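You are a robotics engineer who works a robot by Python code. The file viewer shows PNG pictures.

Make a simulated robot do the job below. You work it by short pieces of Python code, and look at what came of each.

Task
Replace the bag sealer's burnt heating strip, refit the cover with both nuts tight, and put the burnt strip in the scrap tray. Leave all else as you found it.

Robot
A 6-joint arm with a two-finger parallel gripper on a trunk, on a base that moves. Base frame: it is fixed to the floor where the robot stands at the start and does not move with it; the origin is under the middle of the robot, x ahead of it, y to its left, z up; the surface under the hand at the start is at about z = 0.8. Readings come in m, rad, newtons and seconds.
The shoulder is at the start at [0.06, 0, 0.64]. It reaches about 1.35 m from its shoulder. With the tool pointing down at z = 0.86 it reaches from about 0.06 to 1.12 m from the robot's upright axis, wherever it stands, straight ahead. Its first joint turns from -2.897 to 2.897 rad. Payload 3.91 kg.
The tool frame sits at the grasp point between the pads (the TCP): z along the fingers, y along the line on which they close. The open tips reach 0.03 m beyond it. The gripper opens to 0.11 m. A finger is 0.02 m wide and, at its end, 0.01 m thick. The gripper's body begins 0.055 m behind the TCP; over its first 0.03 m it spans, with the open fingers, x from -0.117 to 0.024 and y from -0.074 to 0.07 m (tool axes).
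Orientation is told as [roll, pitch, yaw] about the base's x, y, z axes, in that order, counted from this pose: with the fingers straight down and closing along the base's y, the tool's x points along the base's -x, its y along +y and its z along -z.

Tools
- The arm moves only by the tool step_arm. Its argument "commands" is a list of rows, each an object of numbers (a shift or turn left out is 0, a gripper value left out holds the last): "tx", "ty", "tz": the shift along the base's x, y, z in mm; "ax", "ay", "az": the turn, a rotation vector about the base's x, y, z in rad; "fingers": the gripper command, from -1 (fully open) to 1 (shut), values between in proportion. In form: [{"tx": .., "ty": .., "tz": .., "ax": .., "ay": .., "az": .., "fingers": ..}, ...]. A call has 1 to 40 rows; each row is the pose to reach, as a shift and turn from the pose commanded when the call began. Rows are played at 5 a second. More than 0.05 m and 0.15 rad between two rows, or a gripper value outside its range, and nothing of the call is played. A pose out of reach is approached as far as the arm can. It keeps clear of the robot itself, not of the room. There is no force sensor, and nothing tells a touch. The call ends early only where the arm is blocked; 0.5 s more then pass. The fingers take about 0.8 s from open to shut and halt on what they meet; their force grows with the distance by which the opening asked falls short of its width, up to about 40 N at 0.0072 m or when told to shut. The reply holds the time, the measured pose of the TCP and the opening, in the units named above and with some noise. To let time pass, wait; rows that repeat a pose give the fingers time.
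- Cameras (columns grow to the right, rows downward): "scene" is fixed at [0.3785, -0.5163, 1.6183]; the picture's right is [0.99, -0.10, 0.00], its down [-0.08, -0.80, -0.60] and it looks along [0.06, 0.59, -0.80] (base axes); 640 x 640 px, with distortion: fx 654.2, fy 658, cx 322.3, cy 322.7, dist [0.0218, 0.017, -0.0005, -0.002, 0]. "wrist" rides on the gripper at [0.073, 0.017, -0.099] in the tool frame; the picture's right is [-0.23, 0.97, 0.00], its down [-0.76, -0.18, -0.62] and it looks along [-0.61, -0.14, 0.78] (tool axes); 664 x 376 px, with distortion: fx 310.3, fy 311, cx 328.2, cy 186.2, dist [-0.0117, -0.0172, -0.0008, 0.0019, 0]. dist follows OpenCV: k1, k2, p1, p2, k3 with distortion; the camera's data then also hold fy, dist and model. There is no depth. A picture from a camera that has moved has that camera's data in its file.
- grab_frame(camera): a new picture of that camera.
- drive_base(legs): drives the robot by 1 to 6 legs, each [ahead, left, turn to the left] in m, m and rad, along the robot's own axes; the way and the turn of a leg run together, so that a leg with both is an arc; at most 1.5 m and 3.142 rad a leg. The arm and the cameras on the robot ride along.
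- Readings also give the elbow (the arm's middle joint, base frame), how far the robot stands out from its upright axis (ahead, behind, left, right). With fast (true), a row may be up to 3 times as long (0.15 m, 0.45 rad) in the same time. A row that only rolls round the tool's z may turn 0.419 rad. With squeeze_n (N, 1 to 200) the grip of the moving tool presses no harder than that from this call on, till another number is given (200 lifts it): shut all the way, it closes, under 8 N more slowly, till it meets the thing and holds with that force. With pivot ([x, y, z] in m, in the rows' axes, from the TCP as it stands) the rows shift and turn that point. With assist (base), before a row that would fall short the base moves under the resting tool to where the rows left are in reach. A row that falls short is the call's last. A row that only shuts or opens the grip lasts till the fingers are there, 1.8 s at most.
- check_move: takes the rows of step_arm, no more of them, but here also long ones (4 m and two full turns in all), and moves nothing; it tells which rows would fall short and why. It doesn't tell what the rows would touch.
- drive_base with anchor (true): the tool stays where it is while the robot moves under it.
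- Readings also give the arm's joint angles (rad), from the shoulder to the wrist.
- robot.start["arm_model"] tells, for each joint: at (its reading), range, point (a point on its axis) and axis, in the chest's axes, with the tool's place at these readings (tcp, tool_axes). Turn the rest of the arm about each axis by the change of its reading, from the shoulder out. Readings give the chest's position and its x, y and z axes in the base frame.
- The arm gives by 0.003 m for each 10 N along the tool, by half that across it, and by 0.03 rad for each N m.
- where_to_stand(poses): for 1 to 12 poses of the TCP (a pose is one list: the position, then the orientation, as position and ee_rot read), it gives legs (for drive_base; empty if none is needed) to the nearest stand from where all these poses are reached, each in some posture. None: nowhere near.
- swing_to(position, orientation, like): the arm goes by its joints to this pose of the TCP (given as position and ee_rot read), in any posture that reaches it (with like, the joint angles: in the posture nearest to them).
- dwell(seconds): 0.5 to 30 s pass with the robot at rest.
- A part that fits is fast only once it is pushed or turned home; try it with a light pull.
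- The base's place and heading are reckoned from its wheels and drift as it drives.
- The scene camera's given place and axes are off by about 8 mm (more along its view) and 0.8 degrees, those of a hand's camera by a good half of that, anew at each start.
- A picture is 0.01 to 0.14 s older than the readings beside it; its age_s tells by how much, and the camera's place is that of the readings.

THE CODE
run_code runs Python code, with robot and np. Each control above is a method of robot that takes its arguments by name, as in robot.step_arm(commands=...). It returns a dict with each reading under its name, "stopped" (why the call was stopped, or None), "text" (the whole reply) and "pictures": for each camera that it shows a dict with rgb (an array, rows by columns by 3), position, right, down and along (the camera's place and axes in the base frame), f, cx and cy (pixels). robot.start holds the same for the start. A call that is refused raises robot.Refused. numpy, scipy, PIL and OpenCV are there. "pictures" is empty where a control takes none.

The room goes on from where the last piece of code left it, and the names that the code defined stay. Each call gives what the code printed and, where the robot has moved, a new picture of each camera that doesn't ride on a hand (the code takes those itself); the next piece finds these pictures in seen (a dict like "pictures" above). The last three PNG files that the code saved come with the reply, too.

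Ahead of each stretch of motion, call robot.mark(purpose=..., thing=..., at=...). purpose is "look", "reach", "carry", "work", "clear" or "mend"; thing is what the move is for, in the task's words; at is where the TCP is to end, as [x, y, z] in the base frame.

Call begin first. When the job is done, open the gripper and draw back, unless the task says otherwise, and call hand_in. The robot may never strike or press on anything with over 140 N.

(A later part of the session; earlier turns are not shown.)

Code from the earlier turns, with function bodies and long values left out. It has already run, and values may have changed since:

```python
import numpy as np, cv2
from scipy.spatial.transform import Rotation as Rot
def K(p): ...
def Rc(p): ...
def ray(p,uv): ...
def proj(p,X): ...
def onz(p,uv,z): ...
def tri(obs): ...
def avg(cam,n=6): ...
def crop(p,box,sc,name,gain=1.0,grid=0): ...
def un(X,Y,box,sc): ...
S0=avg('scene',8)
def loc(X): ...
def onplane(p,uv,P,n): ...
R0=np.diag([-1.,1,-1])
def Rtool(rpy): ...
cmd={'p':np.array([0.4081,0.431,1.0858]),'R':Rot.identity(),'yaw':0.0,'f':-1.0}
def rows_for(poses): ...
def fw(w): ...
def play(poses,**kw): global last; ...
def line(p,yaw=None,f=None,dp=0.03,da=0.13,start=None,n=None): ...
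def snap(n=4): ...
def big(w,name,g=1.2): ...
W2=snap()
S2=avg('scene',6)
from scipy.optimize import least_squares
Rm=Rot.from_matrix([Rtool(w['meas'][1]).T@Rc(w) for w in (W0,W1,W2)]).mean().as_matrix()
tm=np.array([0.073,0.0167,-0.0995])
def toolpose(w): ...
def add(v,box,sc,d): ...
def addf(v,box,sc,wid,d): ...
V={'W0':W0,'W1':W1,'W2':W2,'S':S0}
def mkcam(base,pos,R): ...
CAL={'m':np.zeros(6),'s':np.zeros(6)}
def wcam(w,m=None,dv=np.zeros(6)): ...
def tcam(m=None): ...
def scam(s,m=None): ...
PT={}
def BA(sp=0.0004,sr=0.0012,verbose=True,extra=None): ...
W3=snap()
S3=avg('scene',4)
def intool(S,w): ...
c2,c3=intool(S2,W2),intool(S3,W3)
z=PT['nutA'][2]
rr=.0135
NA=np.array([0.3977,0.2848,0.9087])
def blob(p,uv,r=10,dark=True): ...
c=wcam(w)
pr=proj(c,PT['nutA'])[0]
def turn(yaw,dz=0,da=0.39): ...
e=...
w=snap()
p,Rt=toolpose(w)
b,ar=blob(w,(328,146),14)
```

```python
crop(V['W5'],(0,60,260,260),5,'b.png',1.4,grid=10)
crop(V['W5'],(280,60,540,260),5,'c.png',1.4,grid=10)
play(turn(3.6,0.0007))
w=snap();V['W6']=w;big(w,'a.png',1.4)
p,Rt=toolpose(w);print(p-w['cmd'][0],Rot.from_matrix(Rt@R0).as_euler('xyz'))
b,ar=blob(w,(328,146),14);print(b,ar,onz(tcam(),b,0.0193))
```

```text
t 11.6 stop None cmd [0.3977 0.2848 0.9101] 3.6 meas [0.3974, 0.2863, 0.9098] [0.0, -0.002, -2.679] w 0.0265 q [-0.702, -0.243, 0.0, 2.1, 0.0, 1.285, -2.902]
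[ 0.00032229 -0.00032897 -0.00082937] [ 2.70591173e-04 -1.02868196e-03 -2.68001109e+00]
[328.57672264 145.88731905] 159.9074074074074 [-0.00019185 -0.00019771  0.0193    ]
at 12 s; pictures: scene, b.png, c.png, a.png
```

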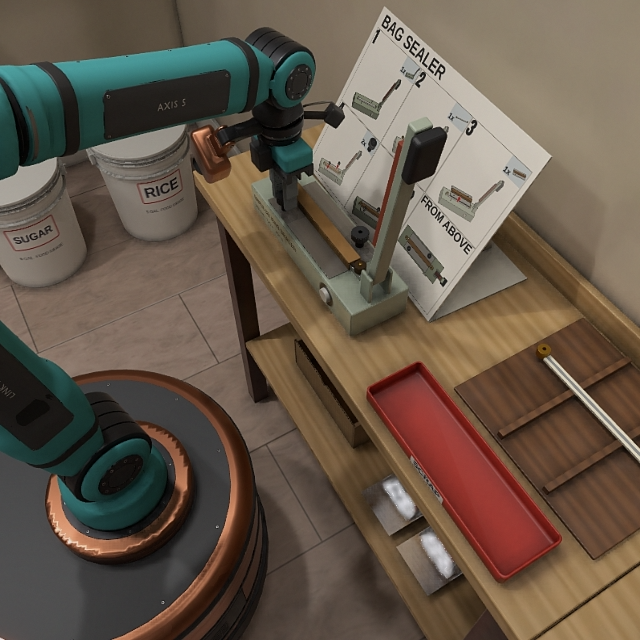

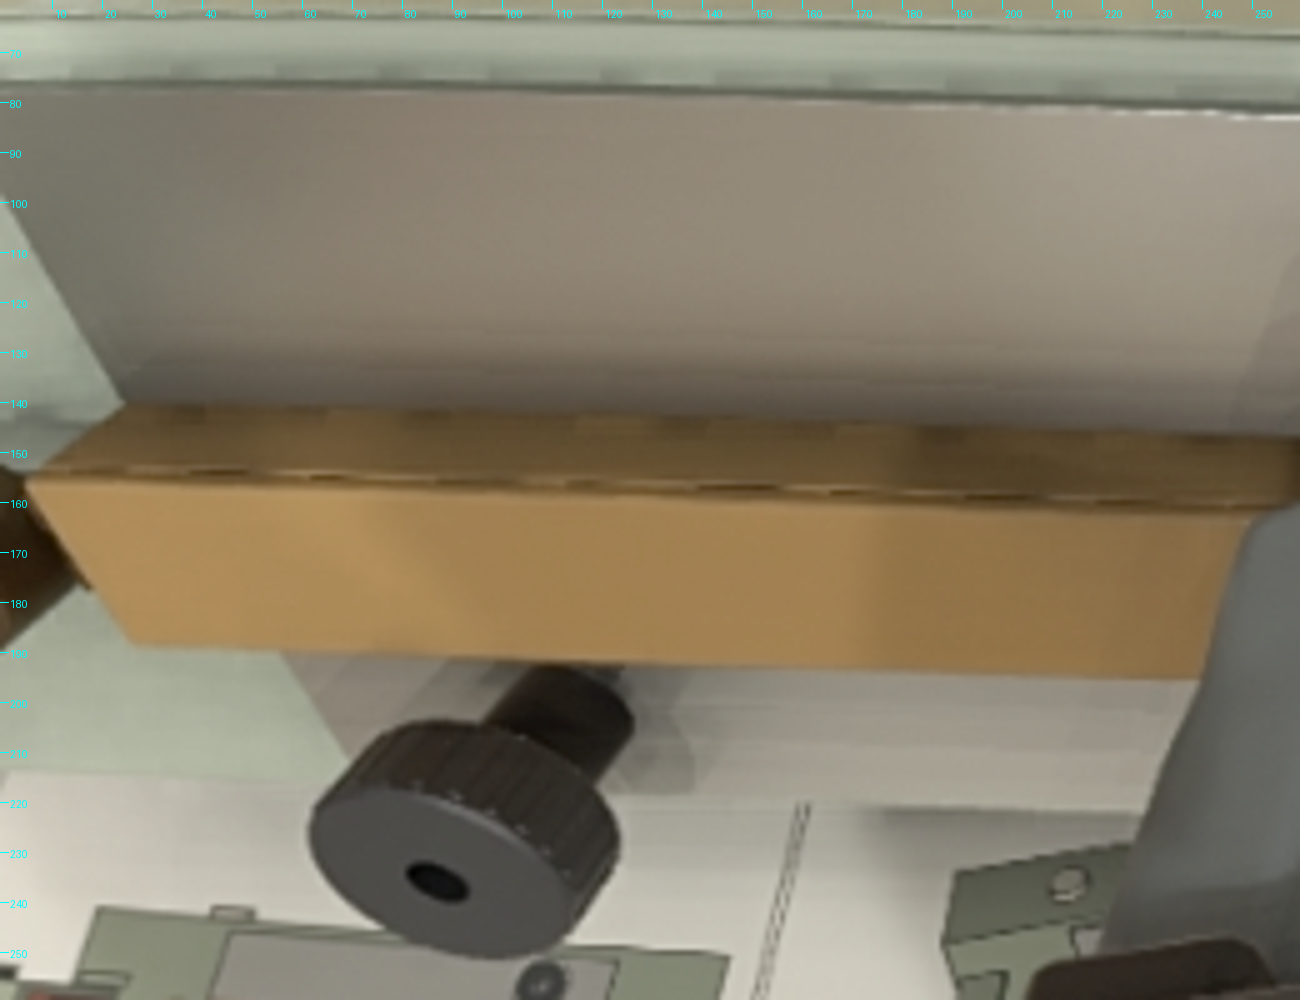

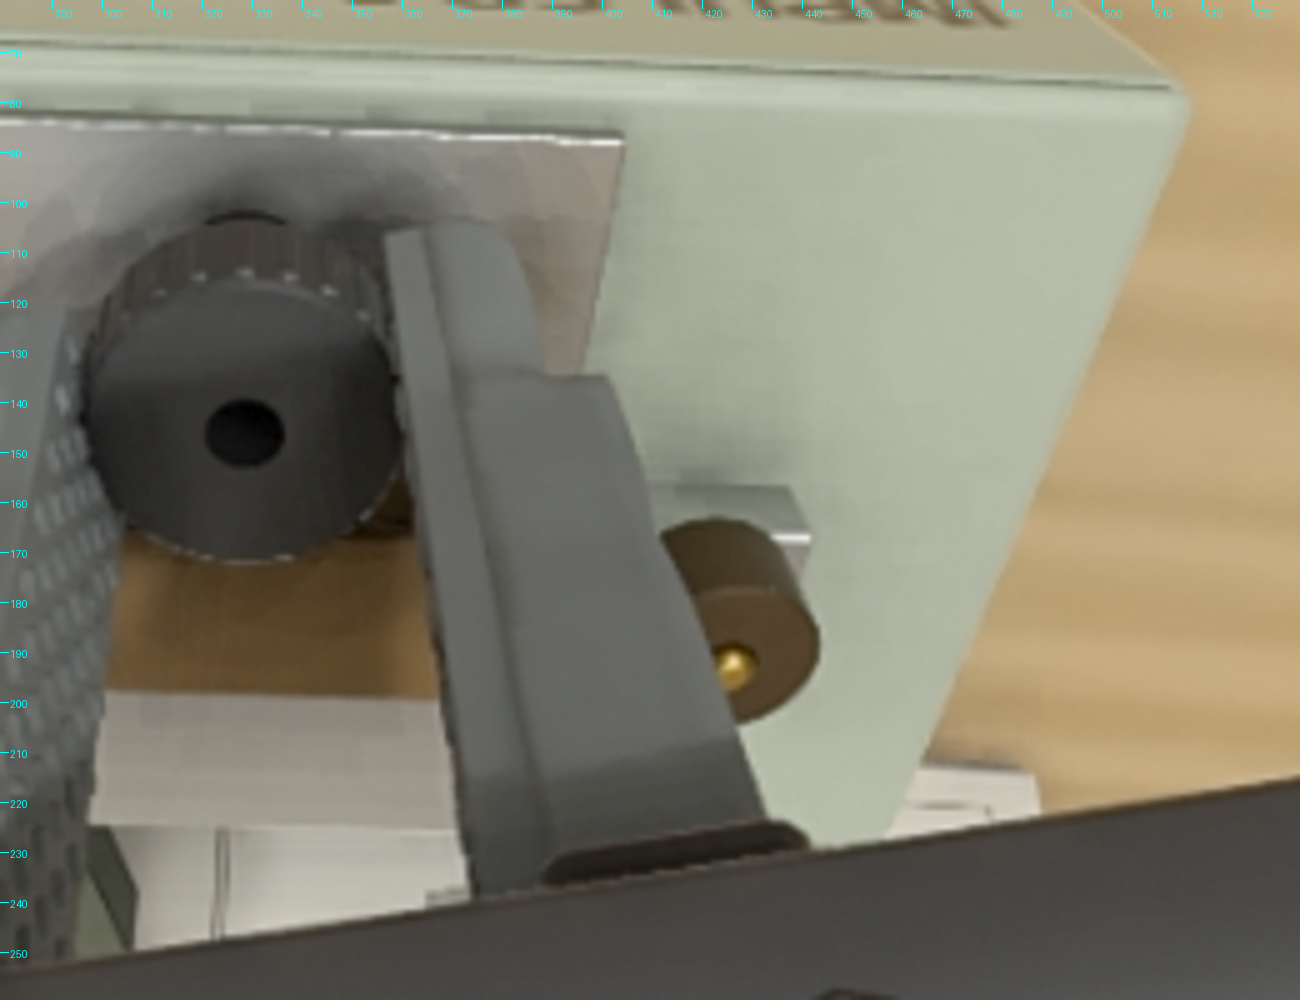

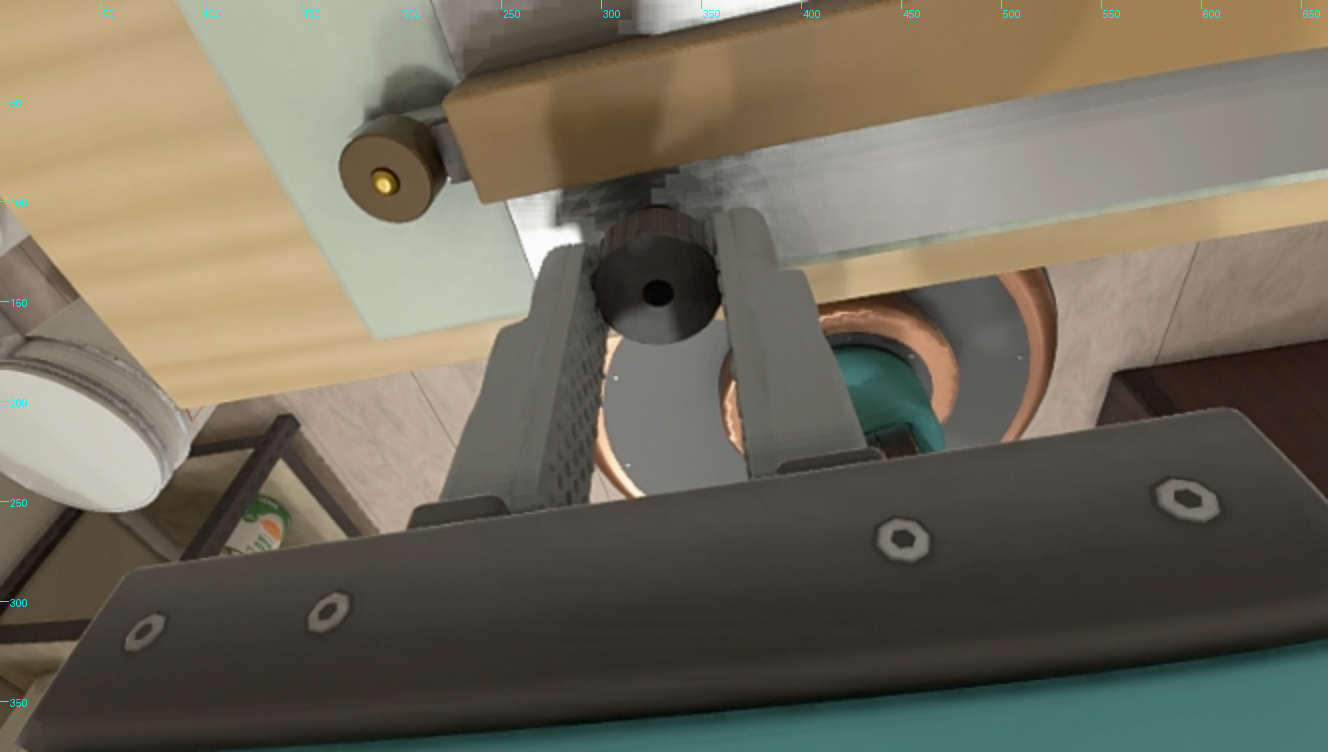

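```python
def toolpose(w):
    Rt=Rc(w)@Rm.T; p=w['position']-Rt@tm
    R2=Rtool(w['meas'][1]);R3=Rtool([0,0,w['cmd'][1]])
    Ra=Rot.from_matrix([Rt,R2,R3]).mean(weights=[.4,.3,.3]).as_matrix()
    return .25*p+.25*np.array(w['meas'][0])+.5*w['cmd'][0],Ra
def flow(w0,w1,boxes):
    out=[]
    for b in boxes:
        a=cv2.cvtColor(w0['rgb'],cv2.COLOR_RGB2GRAY).astype(np.float32);c=cv2.cvtColor(w1['rgb'],cv2.COLOR_RGB2GRAY).astype(np.float32)
        T=a[b[1]:b[3],b[0]:b[2]];M=np.array([[1,0,b[0]],[0,1,b[1]]],np.float32)
        try:
            cc,M=cv2.findTransformECC(T,c,M,cv2.MOTION_TRANSLATION,(3,100,1e-5),None,3);out.append((round(float(M[0,2]-b[0]),2),round(float(M[1,2]-b[1]),2),round(cc,3)))
        except Exception as e: out.append(None)
    return out
w6=V['W6']
play(line(cmd['p']+[0,0,0.0025]))
w=snap();big(w,'a.png',1.4)
bx=[(165,55,222,115),(225,80,260,108),(310,130,346,162),(165,150,205,180),(60,170,110,215)]
print(flow(w6,w,bx))
print('expected if free',proj(wcam(w6),PT['pin1']-[0,0,.0025])-proj(wcam(w6),PT['pin1']))
crop(w6,(150,20,410,200),5,'b.png',1.4,grid=10)
```

```text
t 12.0 stop None cmd [0.3977 0.2848 0.9126] 3.6 meas [0.3974, 0.2863, 0.9098] [0.0, -0.002, -2.677] w 0.0265 q [-0.702, -0.243, 0.0, 2.1, 0.0, 1.285, -2.904]
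[(0.04, -0.46, 0.999), (0.13, -0.37, 0.999), (0.11, 0.08, 0.999), (-0.49, -0.62, 0.998), (-1.05, -0.83, 0.995)]
expected if free [[ 2.10947159 -2.33708337]]
at 12 s; pictures: scene, a.png, b.png
```

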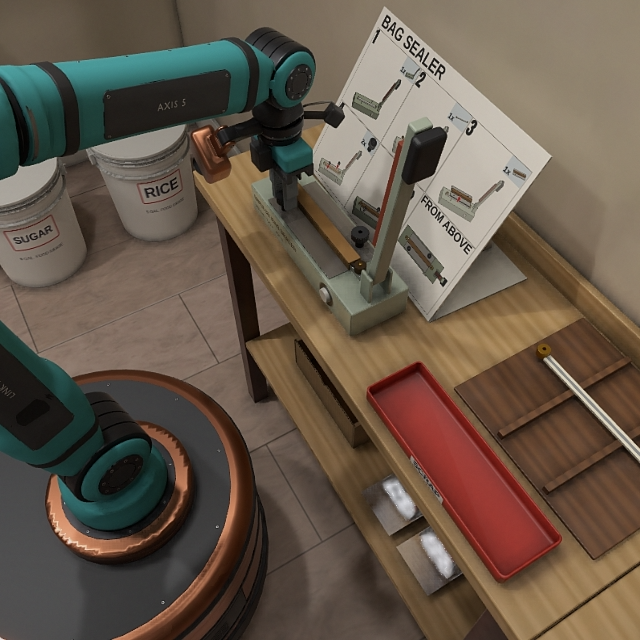

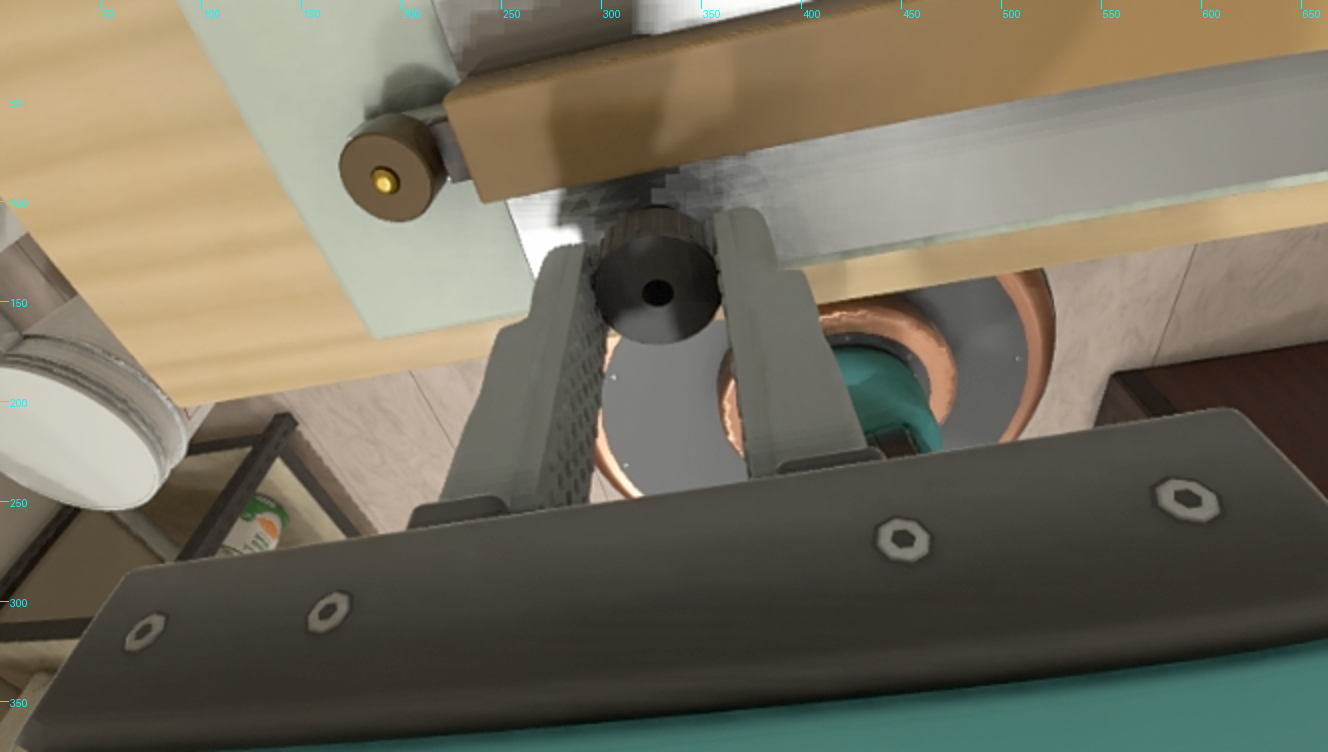

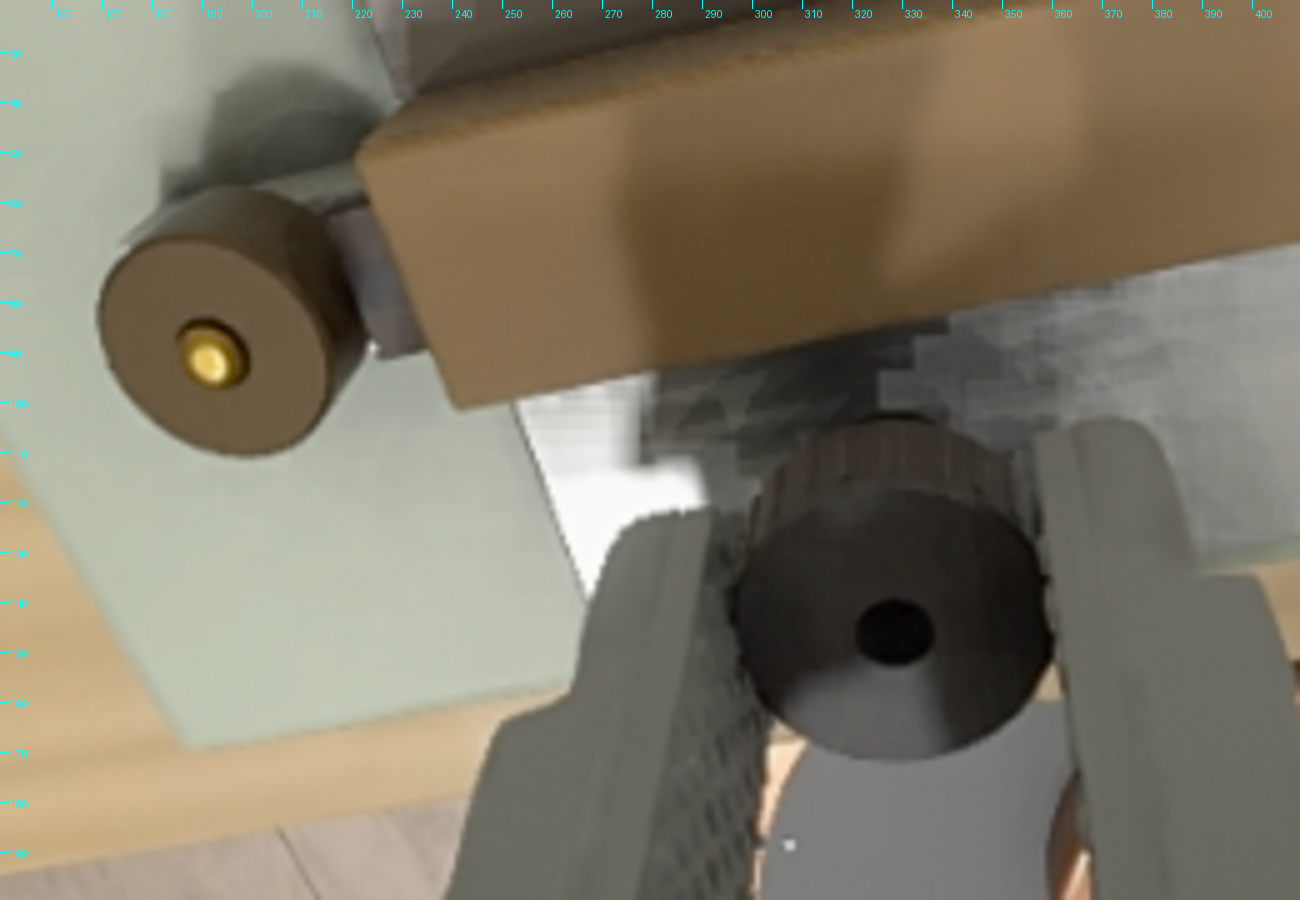

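```python
add('W4',(220,0),4,dict(C1=(139,494),R1=(160,257),R2=(189,22),nutA=(435,585)))
add('W5',(0,60),5,dict(nutB=(437,882),R3=(26,480),R4=(132,645)))
add('W5',(280,60),5,dict(C1=(623,143),pin1=(732,669)))
add('W6',(150,20),5,dict(pin1=(212,355),R1=(457,410),R2=(357,159)))
BA(sp=0.0005,sr=0.0012)
for k in ('W4','W5','W6'):
    w=V[k];c=wcam(w,dv=CAL['dv'][k]);b,ar=blob(w,(328,146),14)
    o,d=ray(c,b);t=((PT['nutA']-o)[:2]@d[:2])/(d[:2]@d[:2]);print(k,'tcp',(toolpose(w)[0]+CAL['dv'][k][:3]).round(4),'nut',(o+t*d).round(4))
```

```text
W0 rms 0.22 {}
W1 rms 0.17 {}
W2 rms 0.3 {}
S rms 0.26 {}
W3 rms 0.12 {}
W4 rms 0.22 {}
W5 rms 0.18 {}
W6 rms 0.21 {}
fing [[-1.2, -0.6], [-0.1, -0.1], [-0.2, 0.0], [0.1, -0.8], [0.3, -0.1], [0.2, 0.3], [0.1, 0.4], [0.2, -0.2], [-0.3, 0.2], [-0.1, -0.1], [-0.3, 0.2], [0.5, -0.2], [0.3, 0.4], [-0.3, -0.1]]
m [-0.0067 -0.0014  0.0065  0.0049 -0.0016 -0.0043] [0.0005 0.0004 0.0009 0.002  0.0023 0.0023]
s [ 0.0031  0.0011 -0.0013  0.0038 -0.0051  0.0113] fg [0.0095 0.0298 0.0005]
{'W0': [0.0002, 0.0007, -0.0, 0.0002, -0.0002, -0.0004], 'W1': [0.0004, -0.0003, 0.0, 0.0001, -0.0003, 0.0], 'W2': [-0.0006, -0.0003, -0.0002, 0.0001, 0.0005, 0.0008], 'W3': [0.0001, -0.0002, 0.0, -0.0001, -0.0001, 0.0002], 'W4': [0.0001, 0.0003, 0.0001, -0.0, 0.0, -0.0004], 'W5': [-0.0002, -0.0001, 0.0001, -0.0001, 0.0, -0.0003], 'W6': [-0.0, -0.0, 0.0, 0.0001, -0.0001, 0.0003]}
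C1 [0.3698 0.3102 0.8615] [0.0003 0.0003 0.0009] [-0.1013 -0.0438  0.8615]
C2 [0.4518 0.3491 0.8617] [0.0004 0.0004 0.0012] [-0.1028  0.047   0.8617]
C3 [0.4546 0.1301 0.8608] [0.0006 0.0008 0.0011] [ 0.0977 -0.0411  0.8608]
G1 [0.502  0.3348 0.8104] [0.0006 0.0006 0.0014] [-0.069   0.0867  0.8104]
R1 [0.4015 0.325  0.8763] [0.0003 0.0003 0.001 ] [-0.1017 -0.0088  0.8763]
R2 [0.4204 0.3342 0.876 ] [0.0003 0.0003 0.001 ] [-0.1023  0.0122  0.876 ]
R3 [0.4862 0.145  0.8757] [0.0007 0.0008 0.0011] [ 0.0973 -0.0062  0.8757]
R4 [0.5048 0.1542 0.8765] [0.0007 0.0007 0.0011] [0.0966 0.0146 0.8765]
nutA [0.3977 0.2852 0.8905] [0.0003 0.0003 0.0009] [-0.067  -0.0288  0.8905]
nutB [0.5083 0.1942 0.8909] [0.0006 0.0006 0.001 ] [0.0616 0.0343 0.8909]
pin1 [0.4044 0.3434 0.8824] [0.0003 0.0003 0.0009] [-0.1172  0.0014  0.8824]
pin2 [0.5013 0.1355 0.8828] [0.0007 0.0009 0.0012] [0.1122 0.0036 0.8828]
W4 tcp [0.3978 0.2849 0.9091] nut [0.3977 0.2852 0.8902]
W5 tcp [0.3978 0.2853 0.9094] nut [0.3977 0.2851 0.8908]
W6 tcp [0.3977 0.2851 0.9098] nut [0.3977 0.2852 0.8911]
at 12 s; pictures: none, as the robot has not moved
```

```python
Pn=np.array([0.3977,0.2850,0.9100])
FO=fw(0.040)
rows=[(Pn,3.6,1.0),(Pn,3.6,FO)]+line(Pn,-2.2,FO,da=.39,start=(Pn,3.6,FO))+[(Pn,-2.2,1.0)]
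play(rows)
w7=snap();b,ar=blob(w7,(328,146),14);print(b,onz(tcam(),b,0.0187))
play(turn(0.7,0.0022))
w8=snap();big(w8,'a.png',1.4);b,ar=blob(w8,(328,146),14);print(b)
print(flow(V['W5'],w8,[(395,78,412,100),(425,160,450,205),(310,130,346,162),(60,195,128,255),(0,135,40,195)]))
print('per mm',proj(wcam(w8),PT['nutB']-[0,0,.001])-proj(wcam(w8),PT['nutB']),proj(wcam(w8),PT['pin1']-[0,0,.001])-proj(wcam(w8),PT['pin1']))
```

```text
t 16.4 stop None cmd [0.3977 0.285  0.91  ] -2.2 meas [0.3977, 0.2865, 0.9101] [0.002, 0.001, -2.205] w 0.0265 q [-0.705, -0.243, 0.0, 2.1, -0.003, 1.283, 2.911]
[325.24819304 143.58630787] [ 0.00152598 -0.00126178  0.0187    ]
t 18.6 stop None cmd [0.3977 0.285  0.9122] 0.7 meas [0.3979, 0.2858, 0.9115] [0.004, 0.0, 0.704] w 0.0265 q [-0.702, -0.243, 0.0, 2.098, 0.002, 1.285, -0.002]
[328.8842782  146.44142941]
[(-0.67, 0.0, 0.99), (-1.08, -0.66, 0.996), (0.19, 0.44, 0.998), (0.43, -0.89, 0.997), (0.81, -1.0, 0.997)]
per mm [[ 1.05608081 -1.34523047]] [[-0.46462696 -1.24397968]]
at 19 s; pictures: scene, a.png
```

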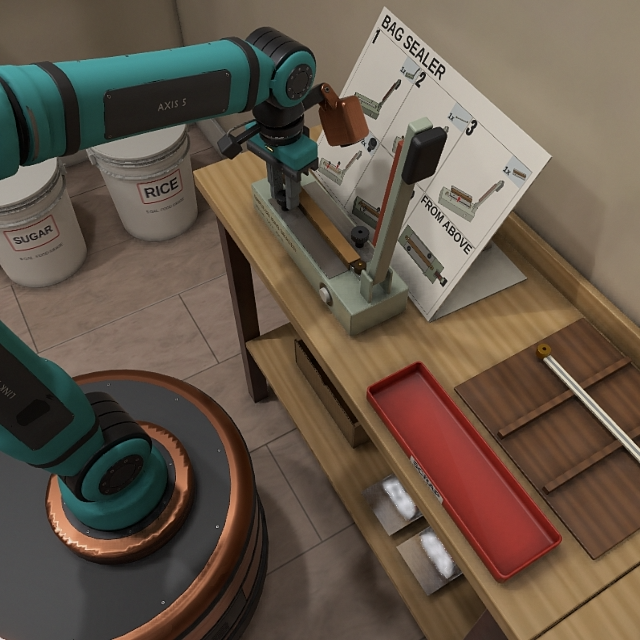

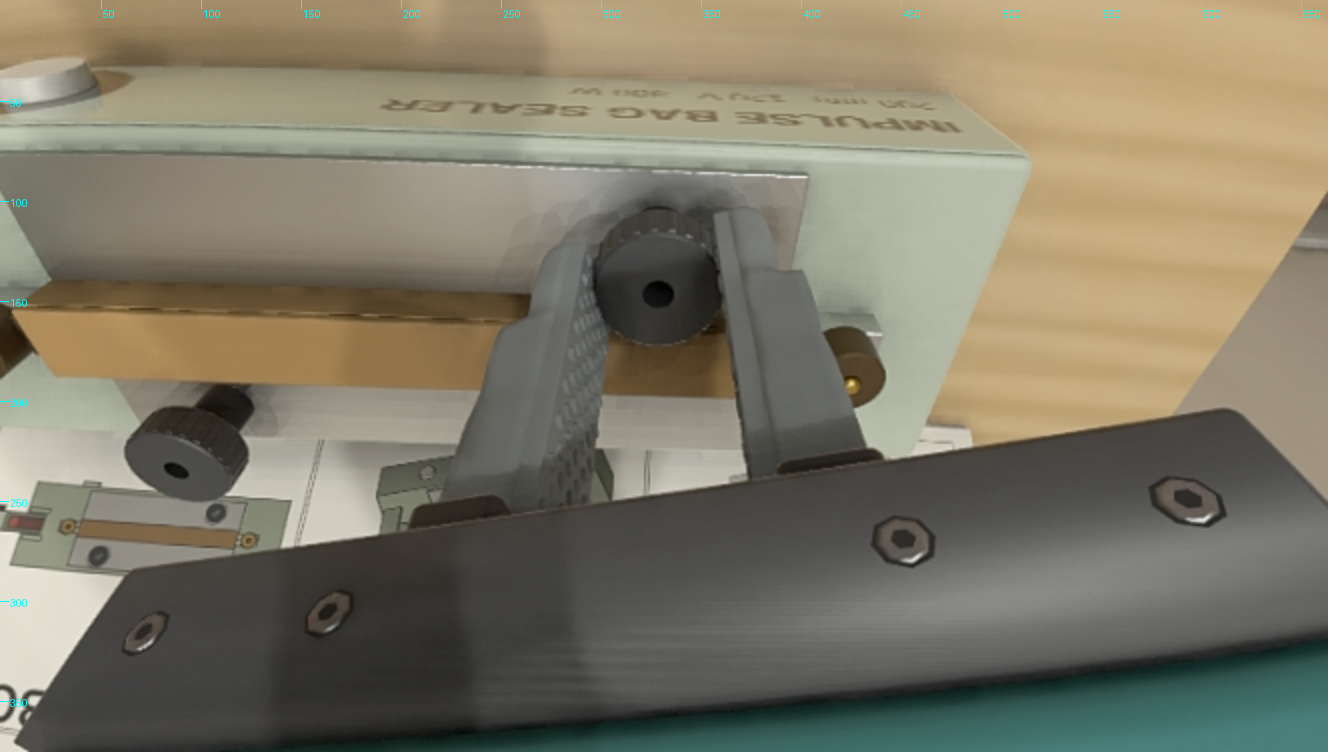

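```python
play(turn(3.6,0.0022))
w9=snap();big(w9,'a.png',1.4);b,ar=blob(w9,(328,146),14);print(b)
print(flow(w6,w9,bx))
print('per mm',proj(wcam(w6),PT['pin1']-[0,0,.001])-proj(wcam(w6),PT['pin1']))
```

```text
t 20.7 stop None cmd [0.3977 0.285  0.9144] 3.6 meas [0.3976, 0.2857, 0.912] [0.004, -0.001, -2.679] w 0.0265 q [-0.705, -0.244, 0.0, 2.098, -0.003, 1.286, -2.897]
[328.83832272 146.30774947]
[(1.41, -0.07, 0.998), (0.88, -0.11, 0.997), (-0.28, 0.32, 0.996), (0.83, -0.06, 0.997), (-0.22, 0.59, 0.98)]
per mm [[ 0.85807225 -0.95972973]]
at 21 s; pictures: scene, a.png
```

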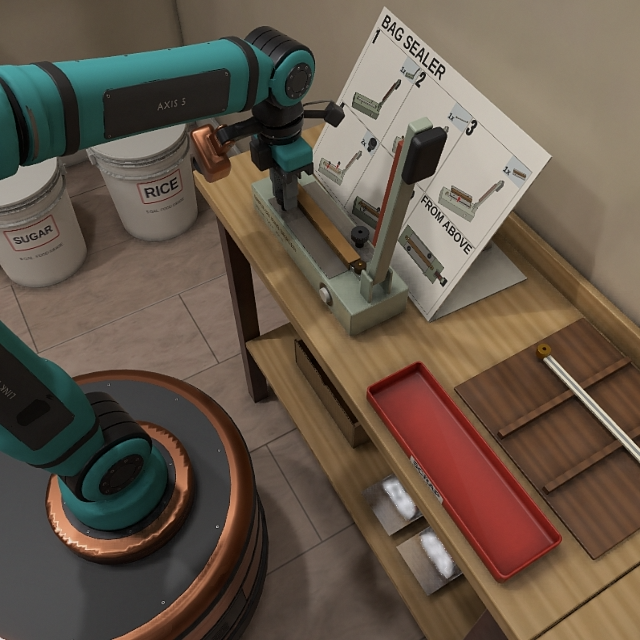

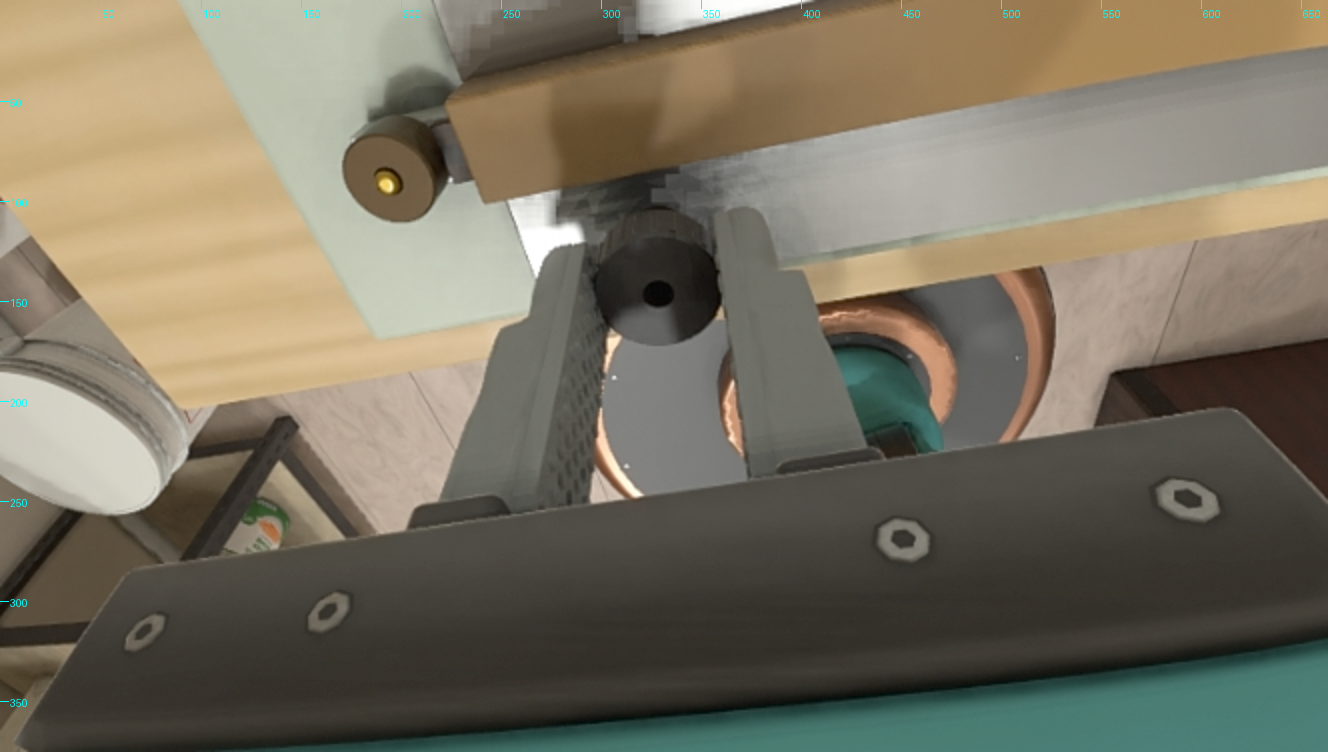

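```python
Pn=np.array([0.3977,0.2850,0.9108])
rows=[(Pn+[0,0,.0005],3.6,1.0),(Pn,3.6,FO)]+line(Pn,-2.2,FO,da=.39,start=(Pn,3.6,FO))+[(Pn,-2.2,1.0)]
rows+=line(Pn+[0,0,.003],0.7,1.0,da=.39,start=(Pn,-2.2,1.0))
play(rows)
w10=snap();big(w10,'a.png',1.4);b,ar=blob(w10,(328,146),14);print(b)
bx5=[(395,78,412,100),(425,160,450,205),(310,130,346,162),(60,195,128,255),(0,135,40,195)]
print(flow(V['W5'],w10,bx5))
```

```text
t 27.1 stop None cmd [0.3977 0.285  0.9138] 0.7 meas [0.3979, 0.2869, 0.9121] [0.003, -0.002, 0.697] w 0.0261 q [-0.702, -0.244, 0.0, 2.098, 0.003, 1.285, 0.002]
[329.08945162 147.25298035]
[(-0.92, -0.45, 0.974), (-1.21, -1.63, 0.996), (0.36, 1.12, 0.991), (2.42, -0.84, 0.995), (3.02, -0.24, 0.998)]
at 27 s; pictures: scene, a.png
```

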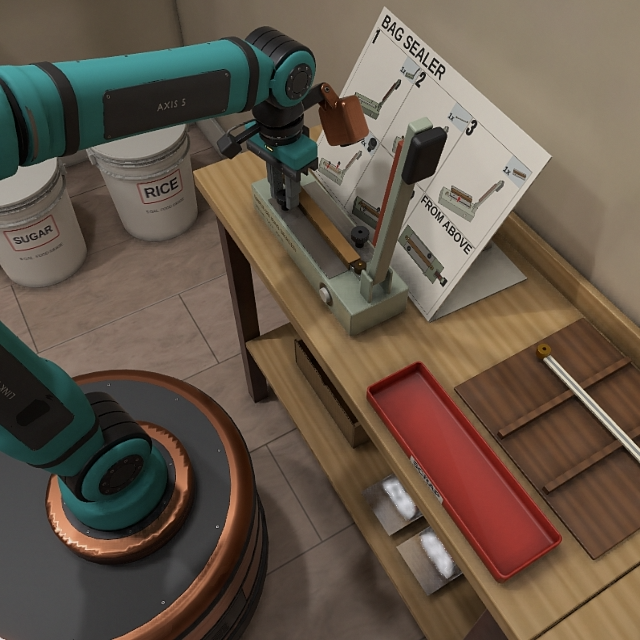

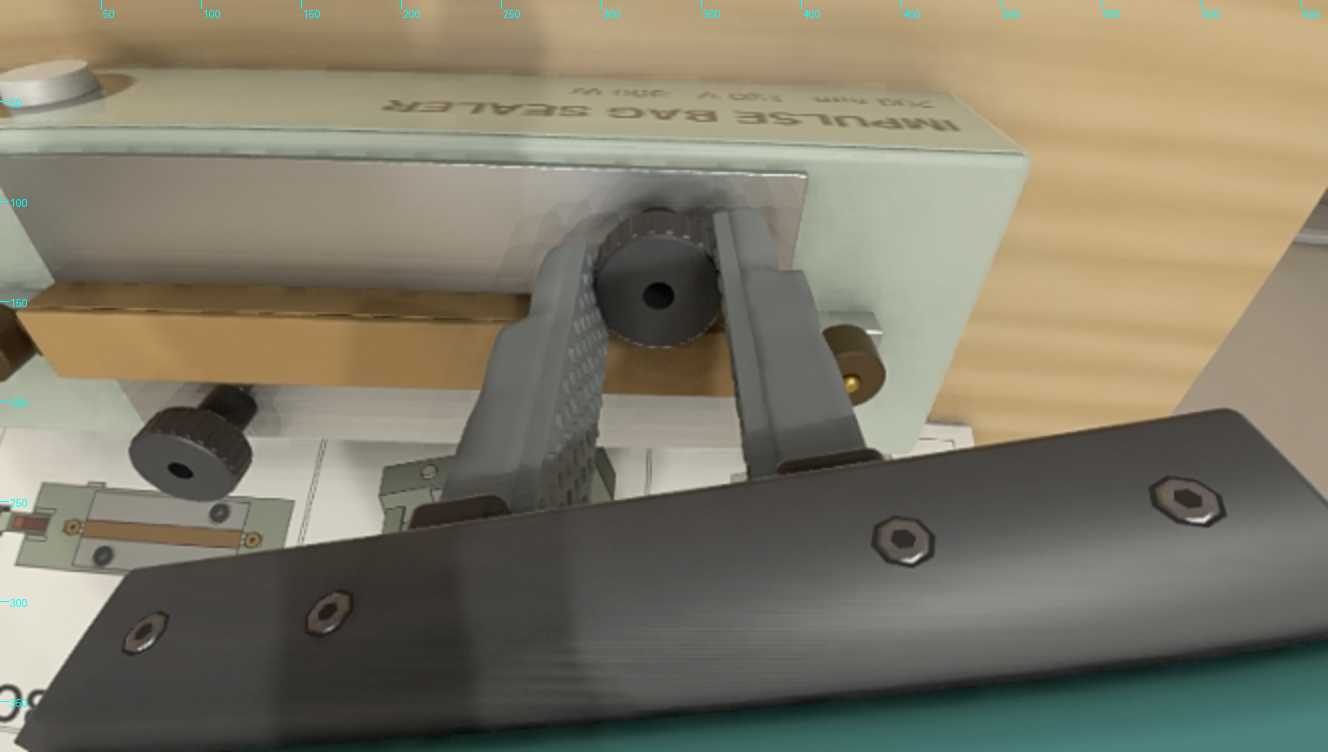

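```python
play(turn(3.6,0.0012))
w11=snap();big(w11,'a.png',1.4);b,ar=blob(w11,(328,146),14);print(b)
print(flow(w6,w11,bx))
```

```text
t 29.2 stop None cmd [0.3977 0.285  0.915 ] 3.6 meas [0.3981, 0.2872, 0.9125] [0.004, -0.002, -2.682] w 0.0261 q [-0.705, -0.243, 0.0, 2.096, -0.003, 1.288, -2.896]
[328.97113636 147.10681818]
[(2.22, 0.1, 0.997), (1.27, -0.04, 0.998), (-0.44, 0.89, 0.989), (1.67, -0.28, 0.995), (0.52, 0.42, 0.975)]
at 29 s; pictures: scene, a.png
```

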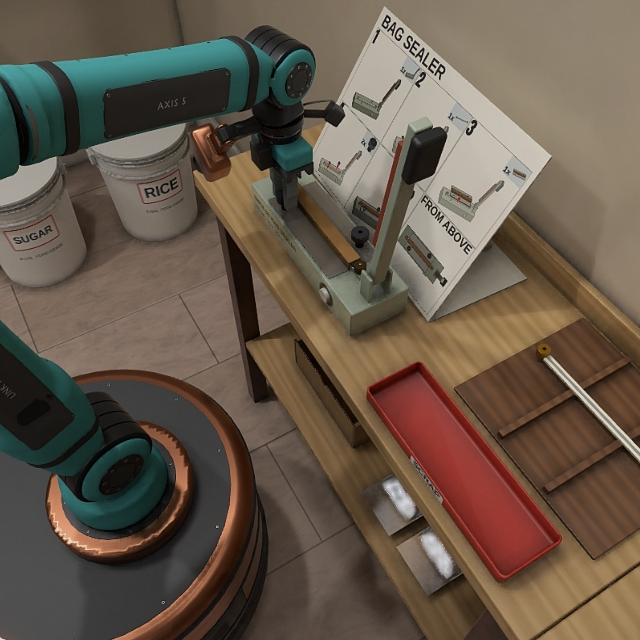

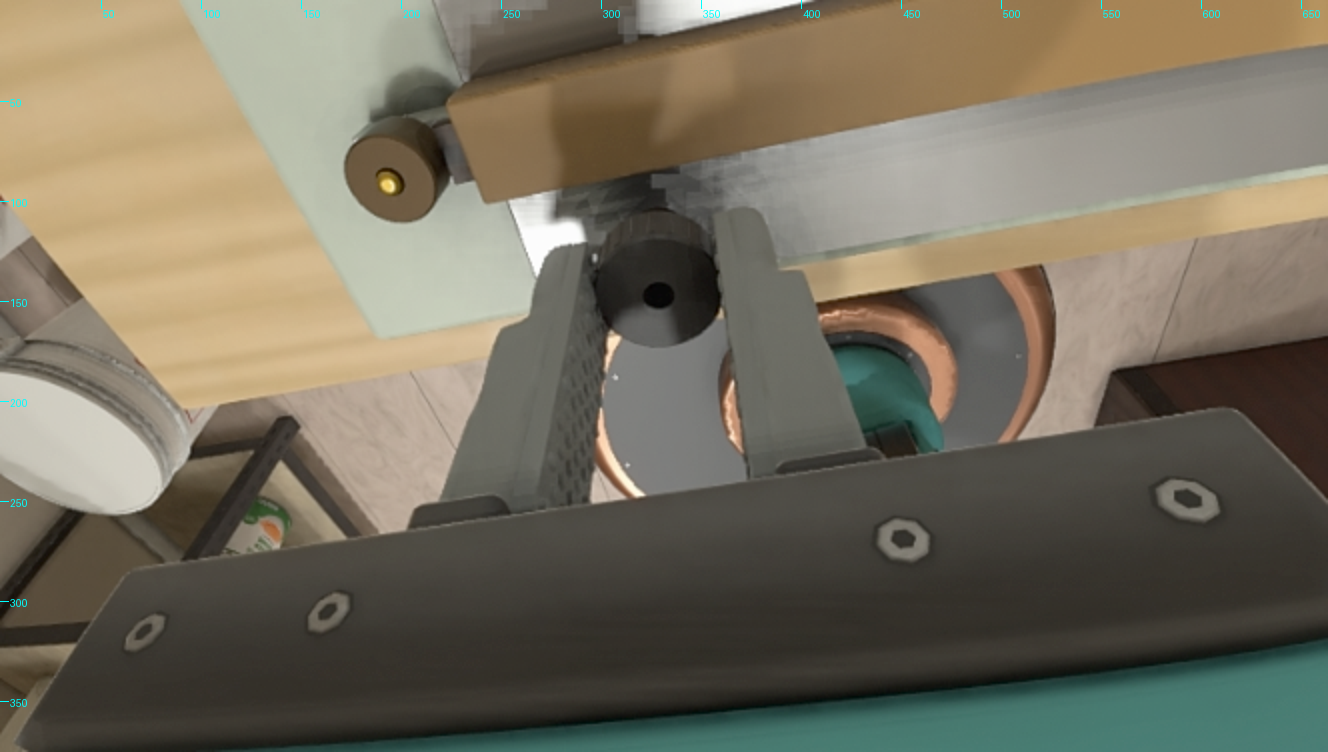

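```python
Pn=np.array([0.3977,0.2850,0.9118])
rows=[(Pn+[0,0,.0003],3.6,1.0),(Pn,3.6,FO)]+line(Pn,-2.2,FO,da=.39,start=(Pn,3.6,FO))+[(Pn,-2.2,1.0)]
rows+=line(Pn+[0,0,.003],0.7,1.0,da=.39,start=(Pn,-2.2,1.0))
play(rows)
w12=snap();big(w12,'a.png',1.4);b,ar=blob(w12,(328,146),14);print(b)
print(flow(w10,w12,bx5))
```

```text
t 35.7 stop None cmd [0.3977 0.285  0.9148] 0.7 meas [0.3977, 0.2854, 0.9117] [0.003, -0.003, 0.7] w 0.0259 q [-0.702, -0.244, 0.0, 2.096, 0.002, 1.286, 0.002]
[328.79370385 146.40396424]
[(-0.73, -1.43, 0.973), (-0.4, -1.47, 0.998), (-0.25, -0.68, 0.989), (-0.36, -1.84, 0.997), (-0.29, -2.18, 0.993)]
at 36 s; pictures: scene, a.png
```

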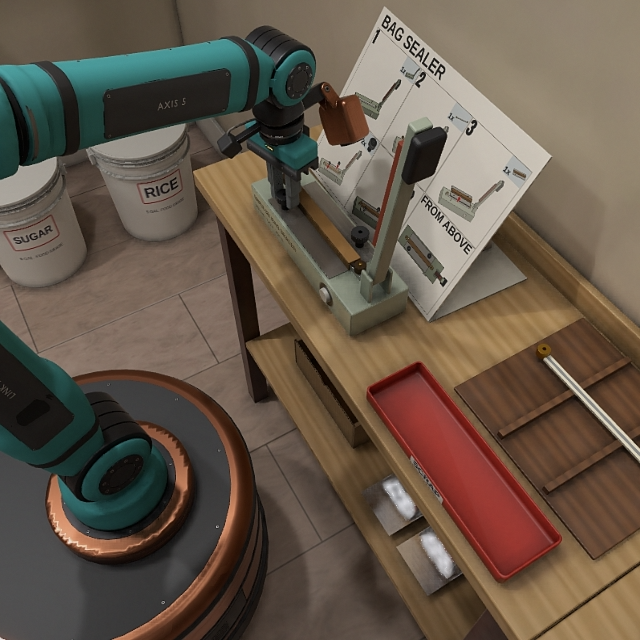

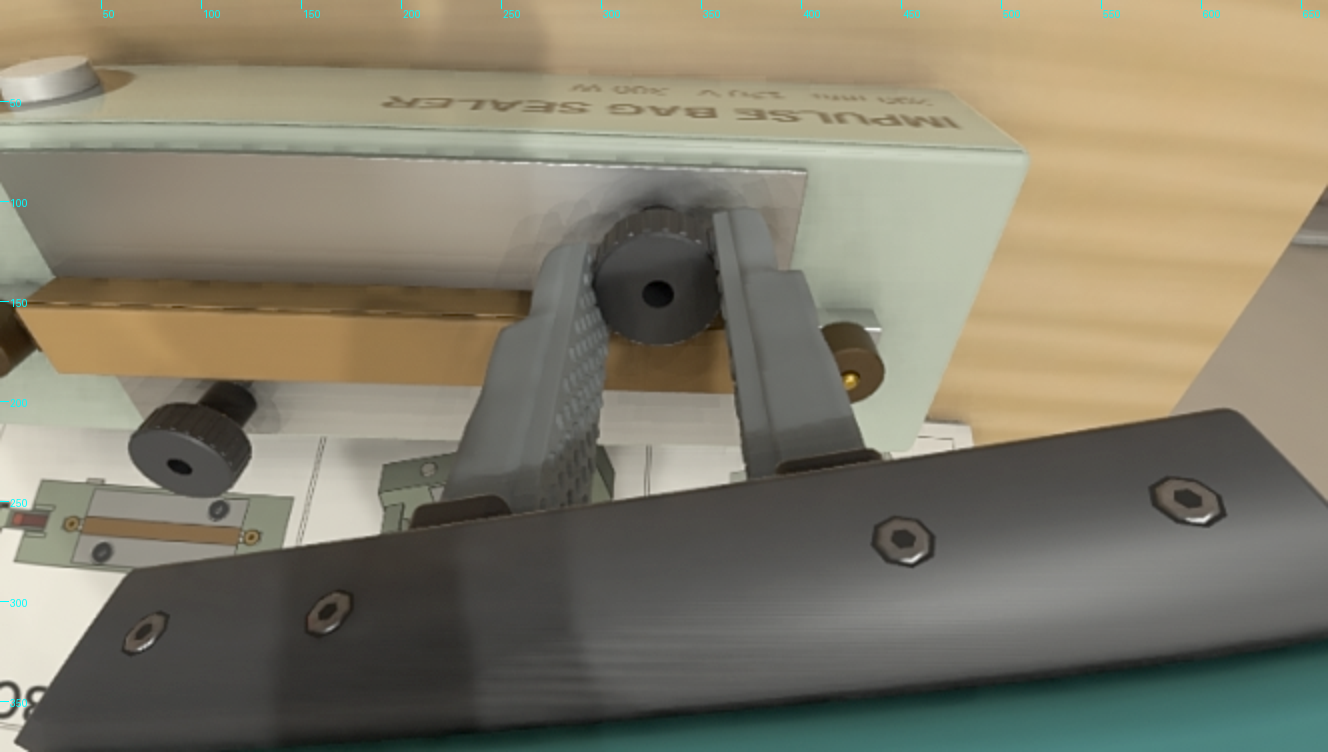

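```python
def track(w0,w1,uv,r=12):
    a=cv2.cvtColor(w0['rgb'],cv2.COLOR_RGB2GRAY).astype(np.float32);c=cv2.cvtColor(w1['rgb'],cv2.COLOR_RGB2GRAY).astype(np.float32)
    u,v=int(round(uv[0])),int(round(uv[1]));x0,y0=max(u-r,0),max(v-r,0)
    T=a[y0:v+r+1,x0:u+r+1];M=np.array([[1,0,x0],[0,1,y0]],np.float32)
    cc,M=cv2.findTransformECC(T,c,M,cv2.MOTION_TRANSLATION,(3,100,1e-5),None,3)
    return np.array(uv)+[M[0,2]-x0,M[1,2]-y0],cc
def relpose(ref,key,w,feats):
    c=wcam(ref,dv=CAL['dv'][key]);X=[onz(c,(u,v),z) for u,v,z in feats];uv=[track(ref,w,(u,v))[0] for u,v,z in feats]
    f=lambda d:(proj(wcam(ref,dv=CAL['dv'][key]+d),X)-uv).ravel()
    r=least_squares(f,np.zeros(6),x_scale=.001,loss='soft_l1',f_scale=.2)
    c1=wcam(ref,dv=CAL['dv'][key]+r.x);b,_=blob(w,(328,146),14)
    o,d=ray(c1,b);t=((PT['nutA']-o)[:2]@d[:2])/(d[:2]@d[:2])
    return (r.x*1000).round(2),(o+t*d).round(4),np.abs(r.fun).max().round(2)
f5=[(404,88,.8615),(426,193,.882),(87,236,.891),(12,156,.876),(26,189,.876),(25,140,.8615),(516,79,.858),(440,163,.863),(35,42,.835),(195,52,.84),(470,60,.84),(49,278,.85),(124,270,.845),(660,117,.3),(486,216,.8)]
for n,w in (('w8',w8),('w10',w10),('w12',w12)): print(n,w['cmd'][0][2],relpose(V['W5'],'W5',w,f5[:-2]))
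S=avg('scene',6);crop(S,(255,160,325,230),14,'a.png',1.6)
crop(S0,(255,160,325,230),14,'b.png',1.6)
```

```text
w8 0.9122 (array([-0.36, -0.42,  1.25,  3.35,  1.15,  3.26]), array([0.3977, 0.2851, 0.8916]), np.float64(0.58))
w10 0.9138000000000001 (array([-0.6 , -0.63,  2.01,  4.99, -0.14, -0.95]), array([0.3977, 0.2851, 0.8925]), np.float64(0.54))
w12 0.9148000000000001 (array([-0.2 , -0.19,  2.58,  4.24, -1.49,  0.52]), array([0.3977, 0.2851, 0.8934]), np.float64(1.7))
at 36 s; pictures: a.png, b.png
```

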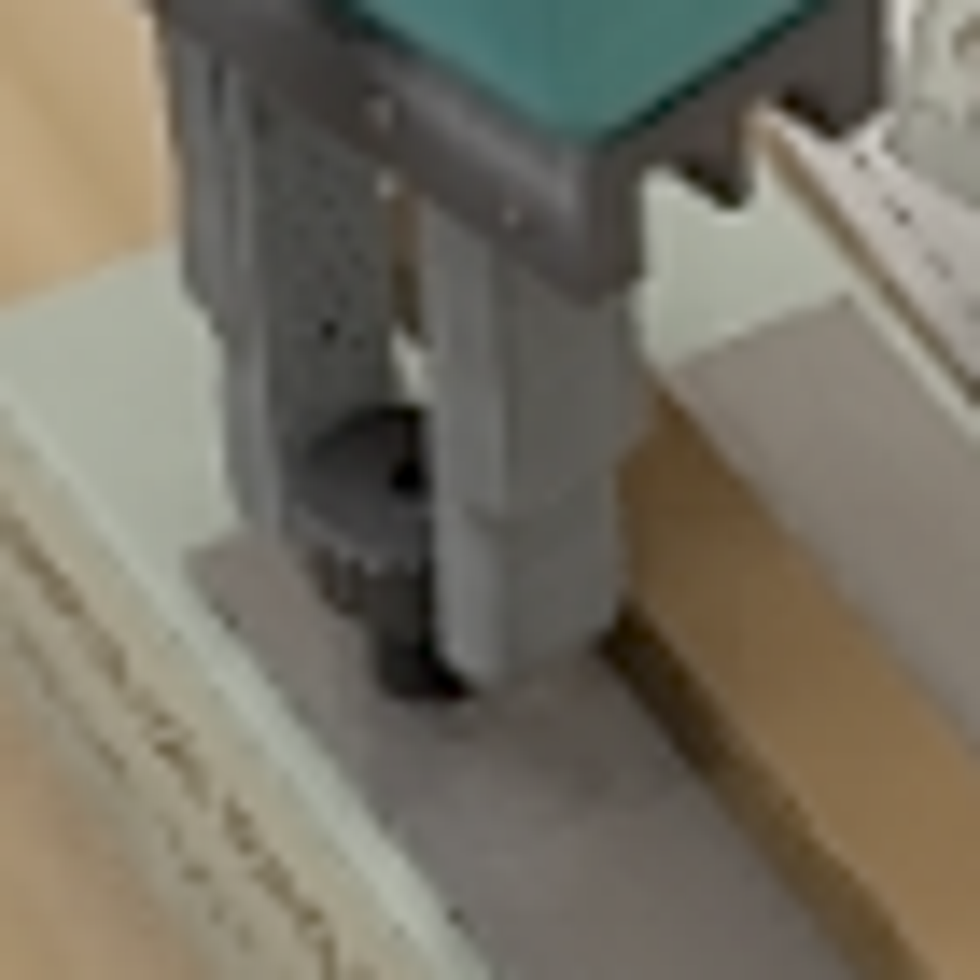

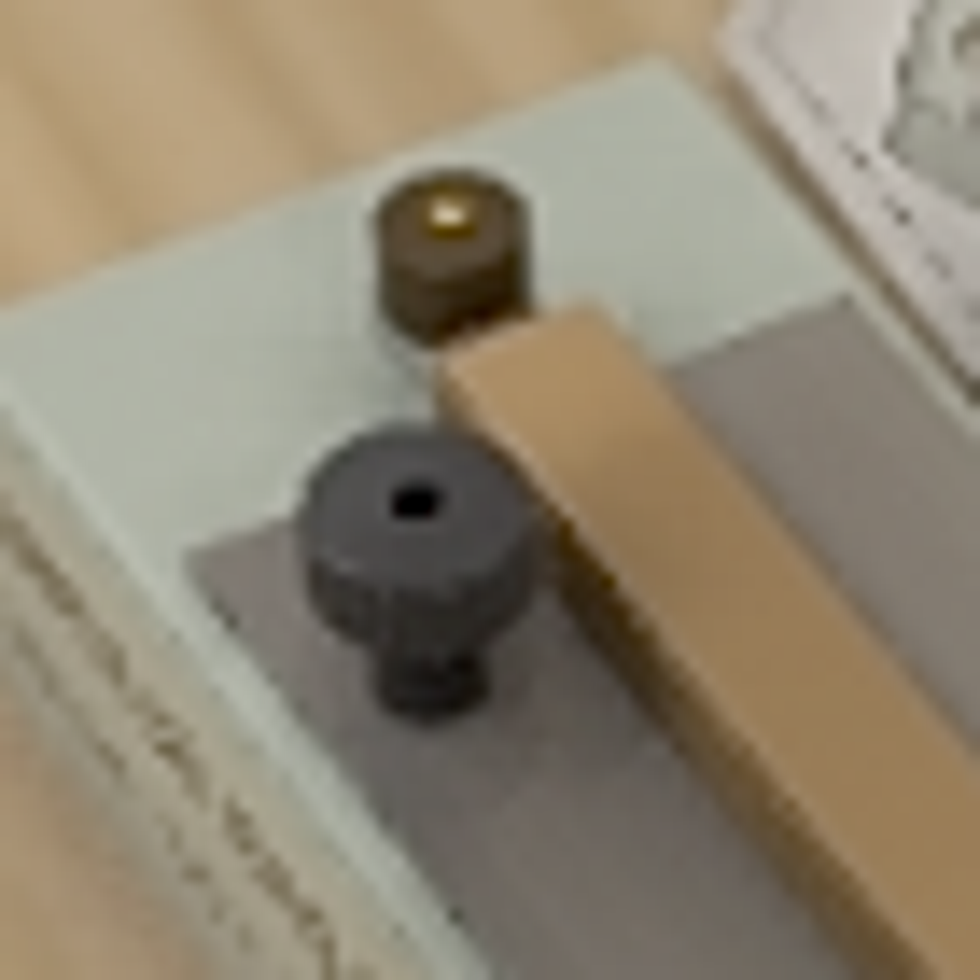

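```python
play(turn(3.6,0.0010))
w13=snap();big(w13,'a.png',1.4);b,ar=blob(w13,(328,146),14);print(b)
print(flow(w6,w13,bx))
```

```text
t 37.9 stop None cmd [0.3977 0.285  0.9158] 3.6 meas [0.3986, 0.2855, 0.9132] [0.001, -0.005, -2.677] w 0.0259 q [-0.703, -0.243, 0.0, 2.094, -0.002, 1.292, -2.902]
[328.69318826 146.27915675]
[(2.03, -2.41, 0.997), (1.25, -2.29, 0.996), (-0.09, 0.44, 0.998), (1.23, -2.33, 0.994), (-0.64, -1.6, 0.963)]
at 38 s; pictures: scene, a.png
```

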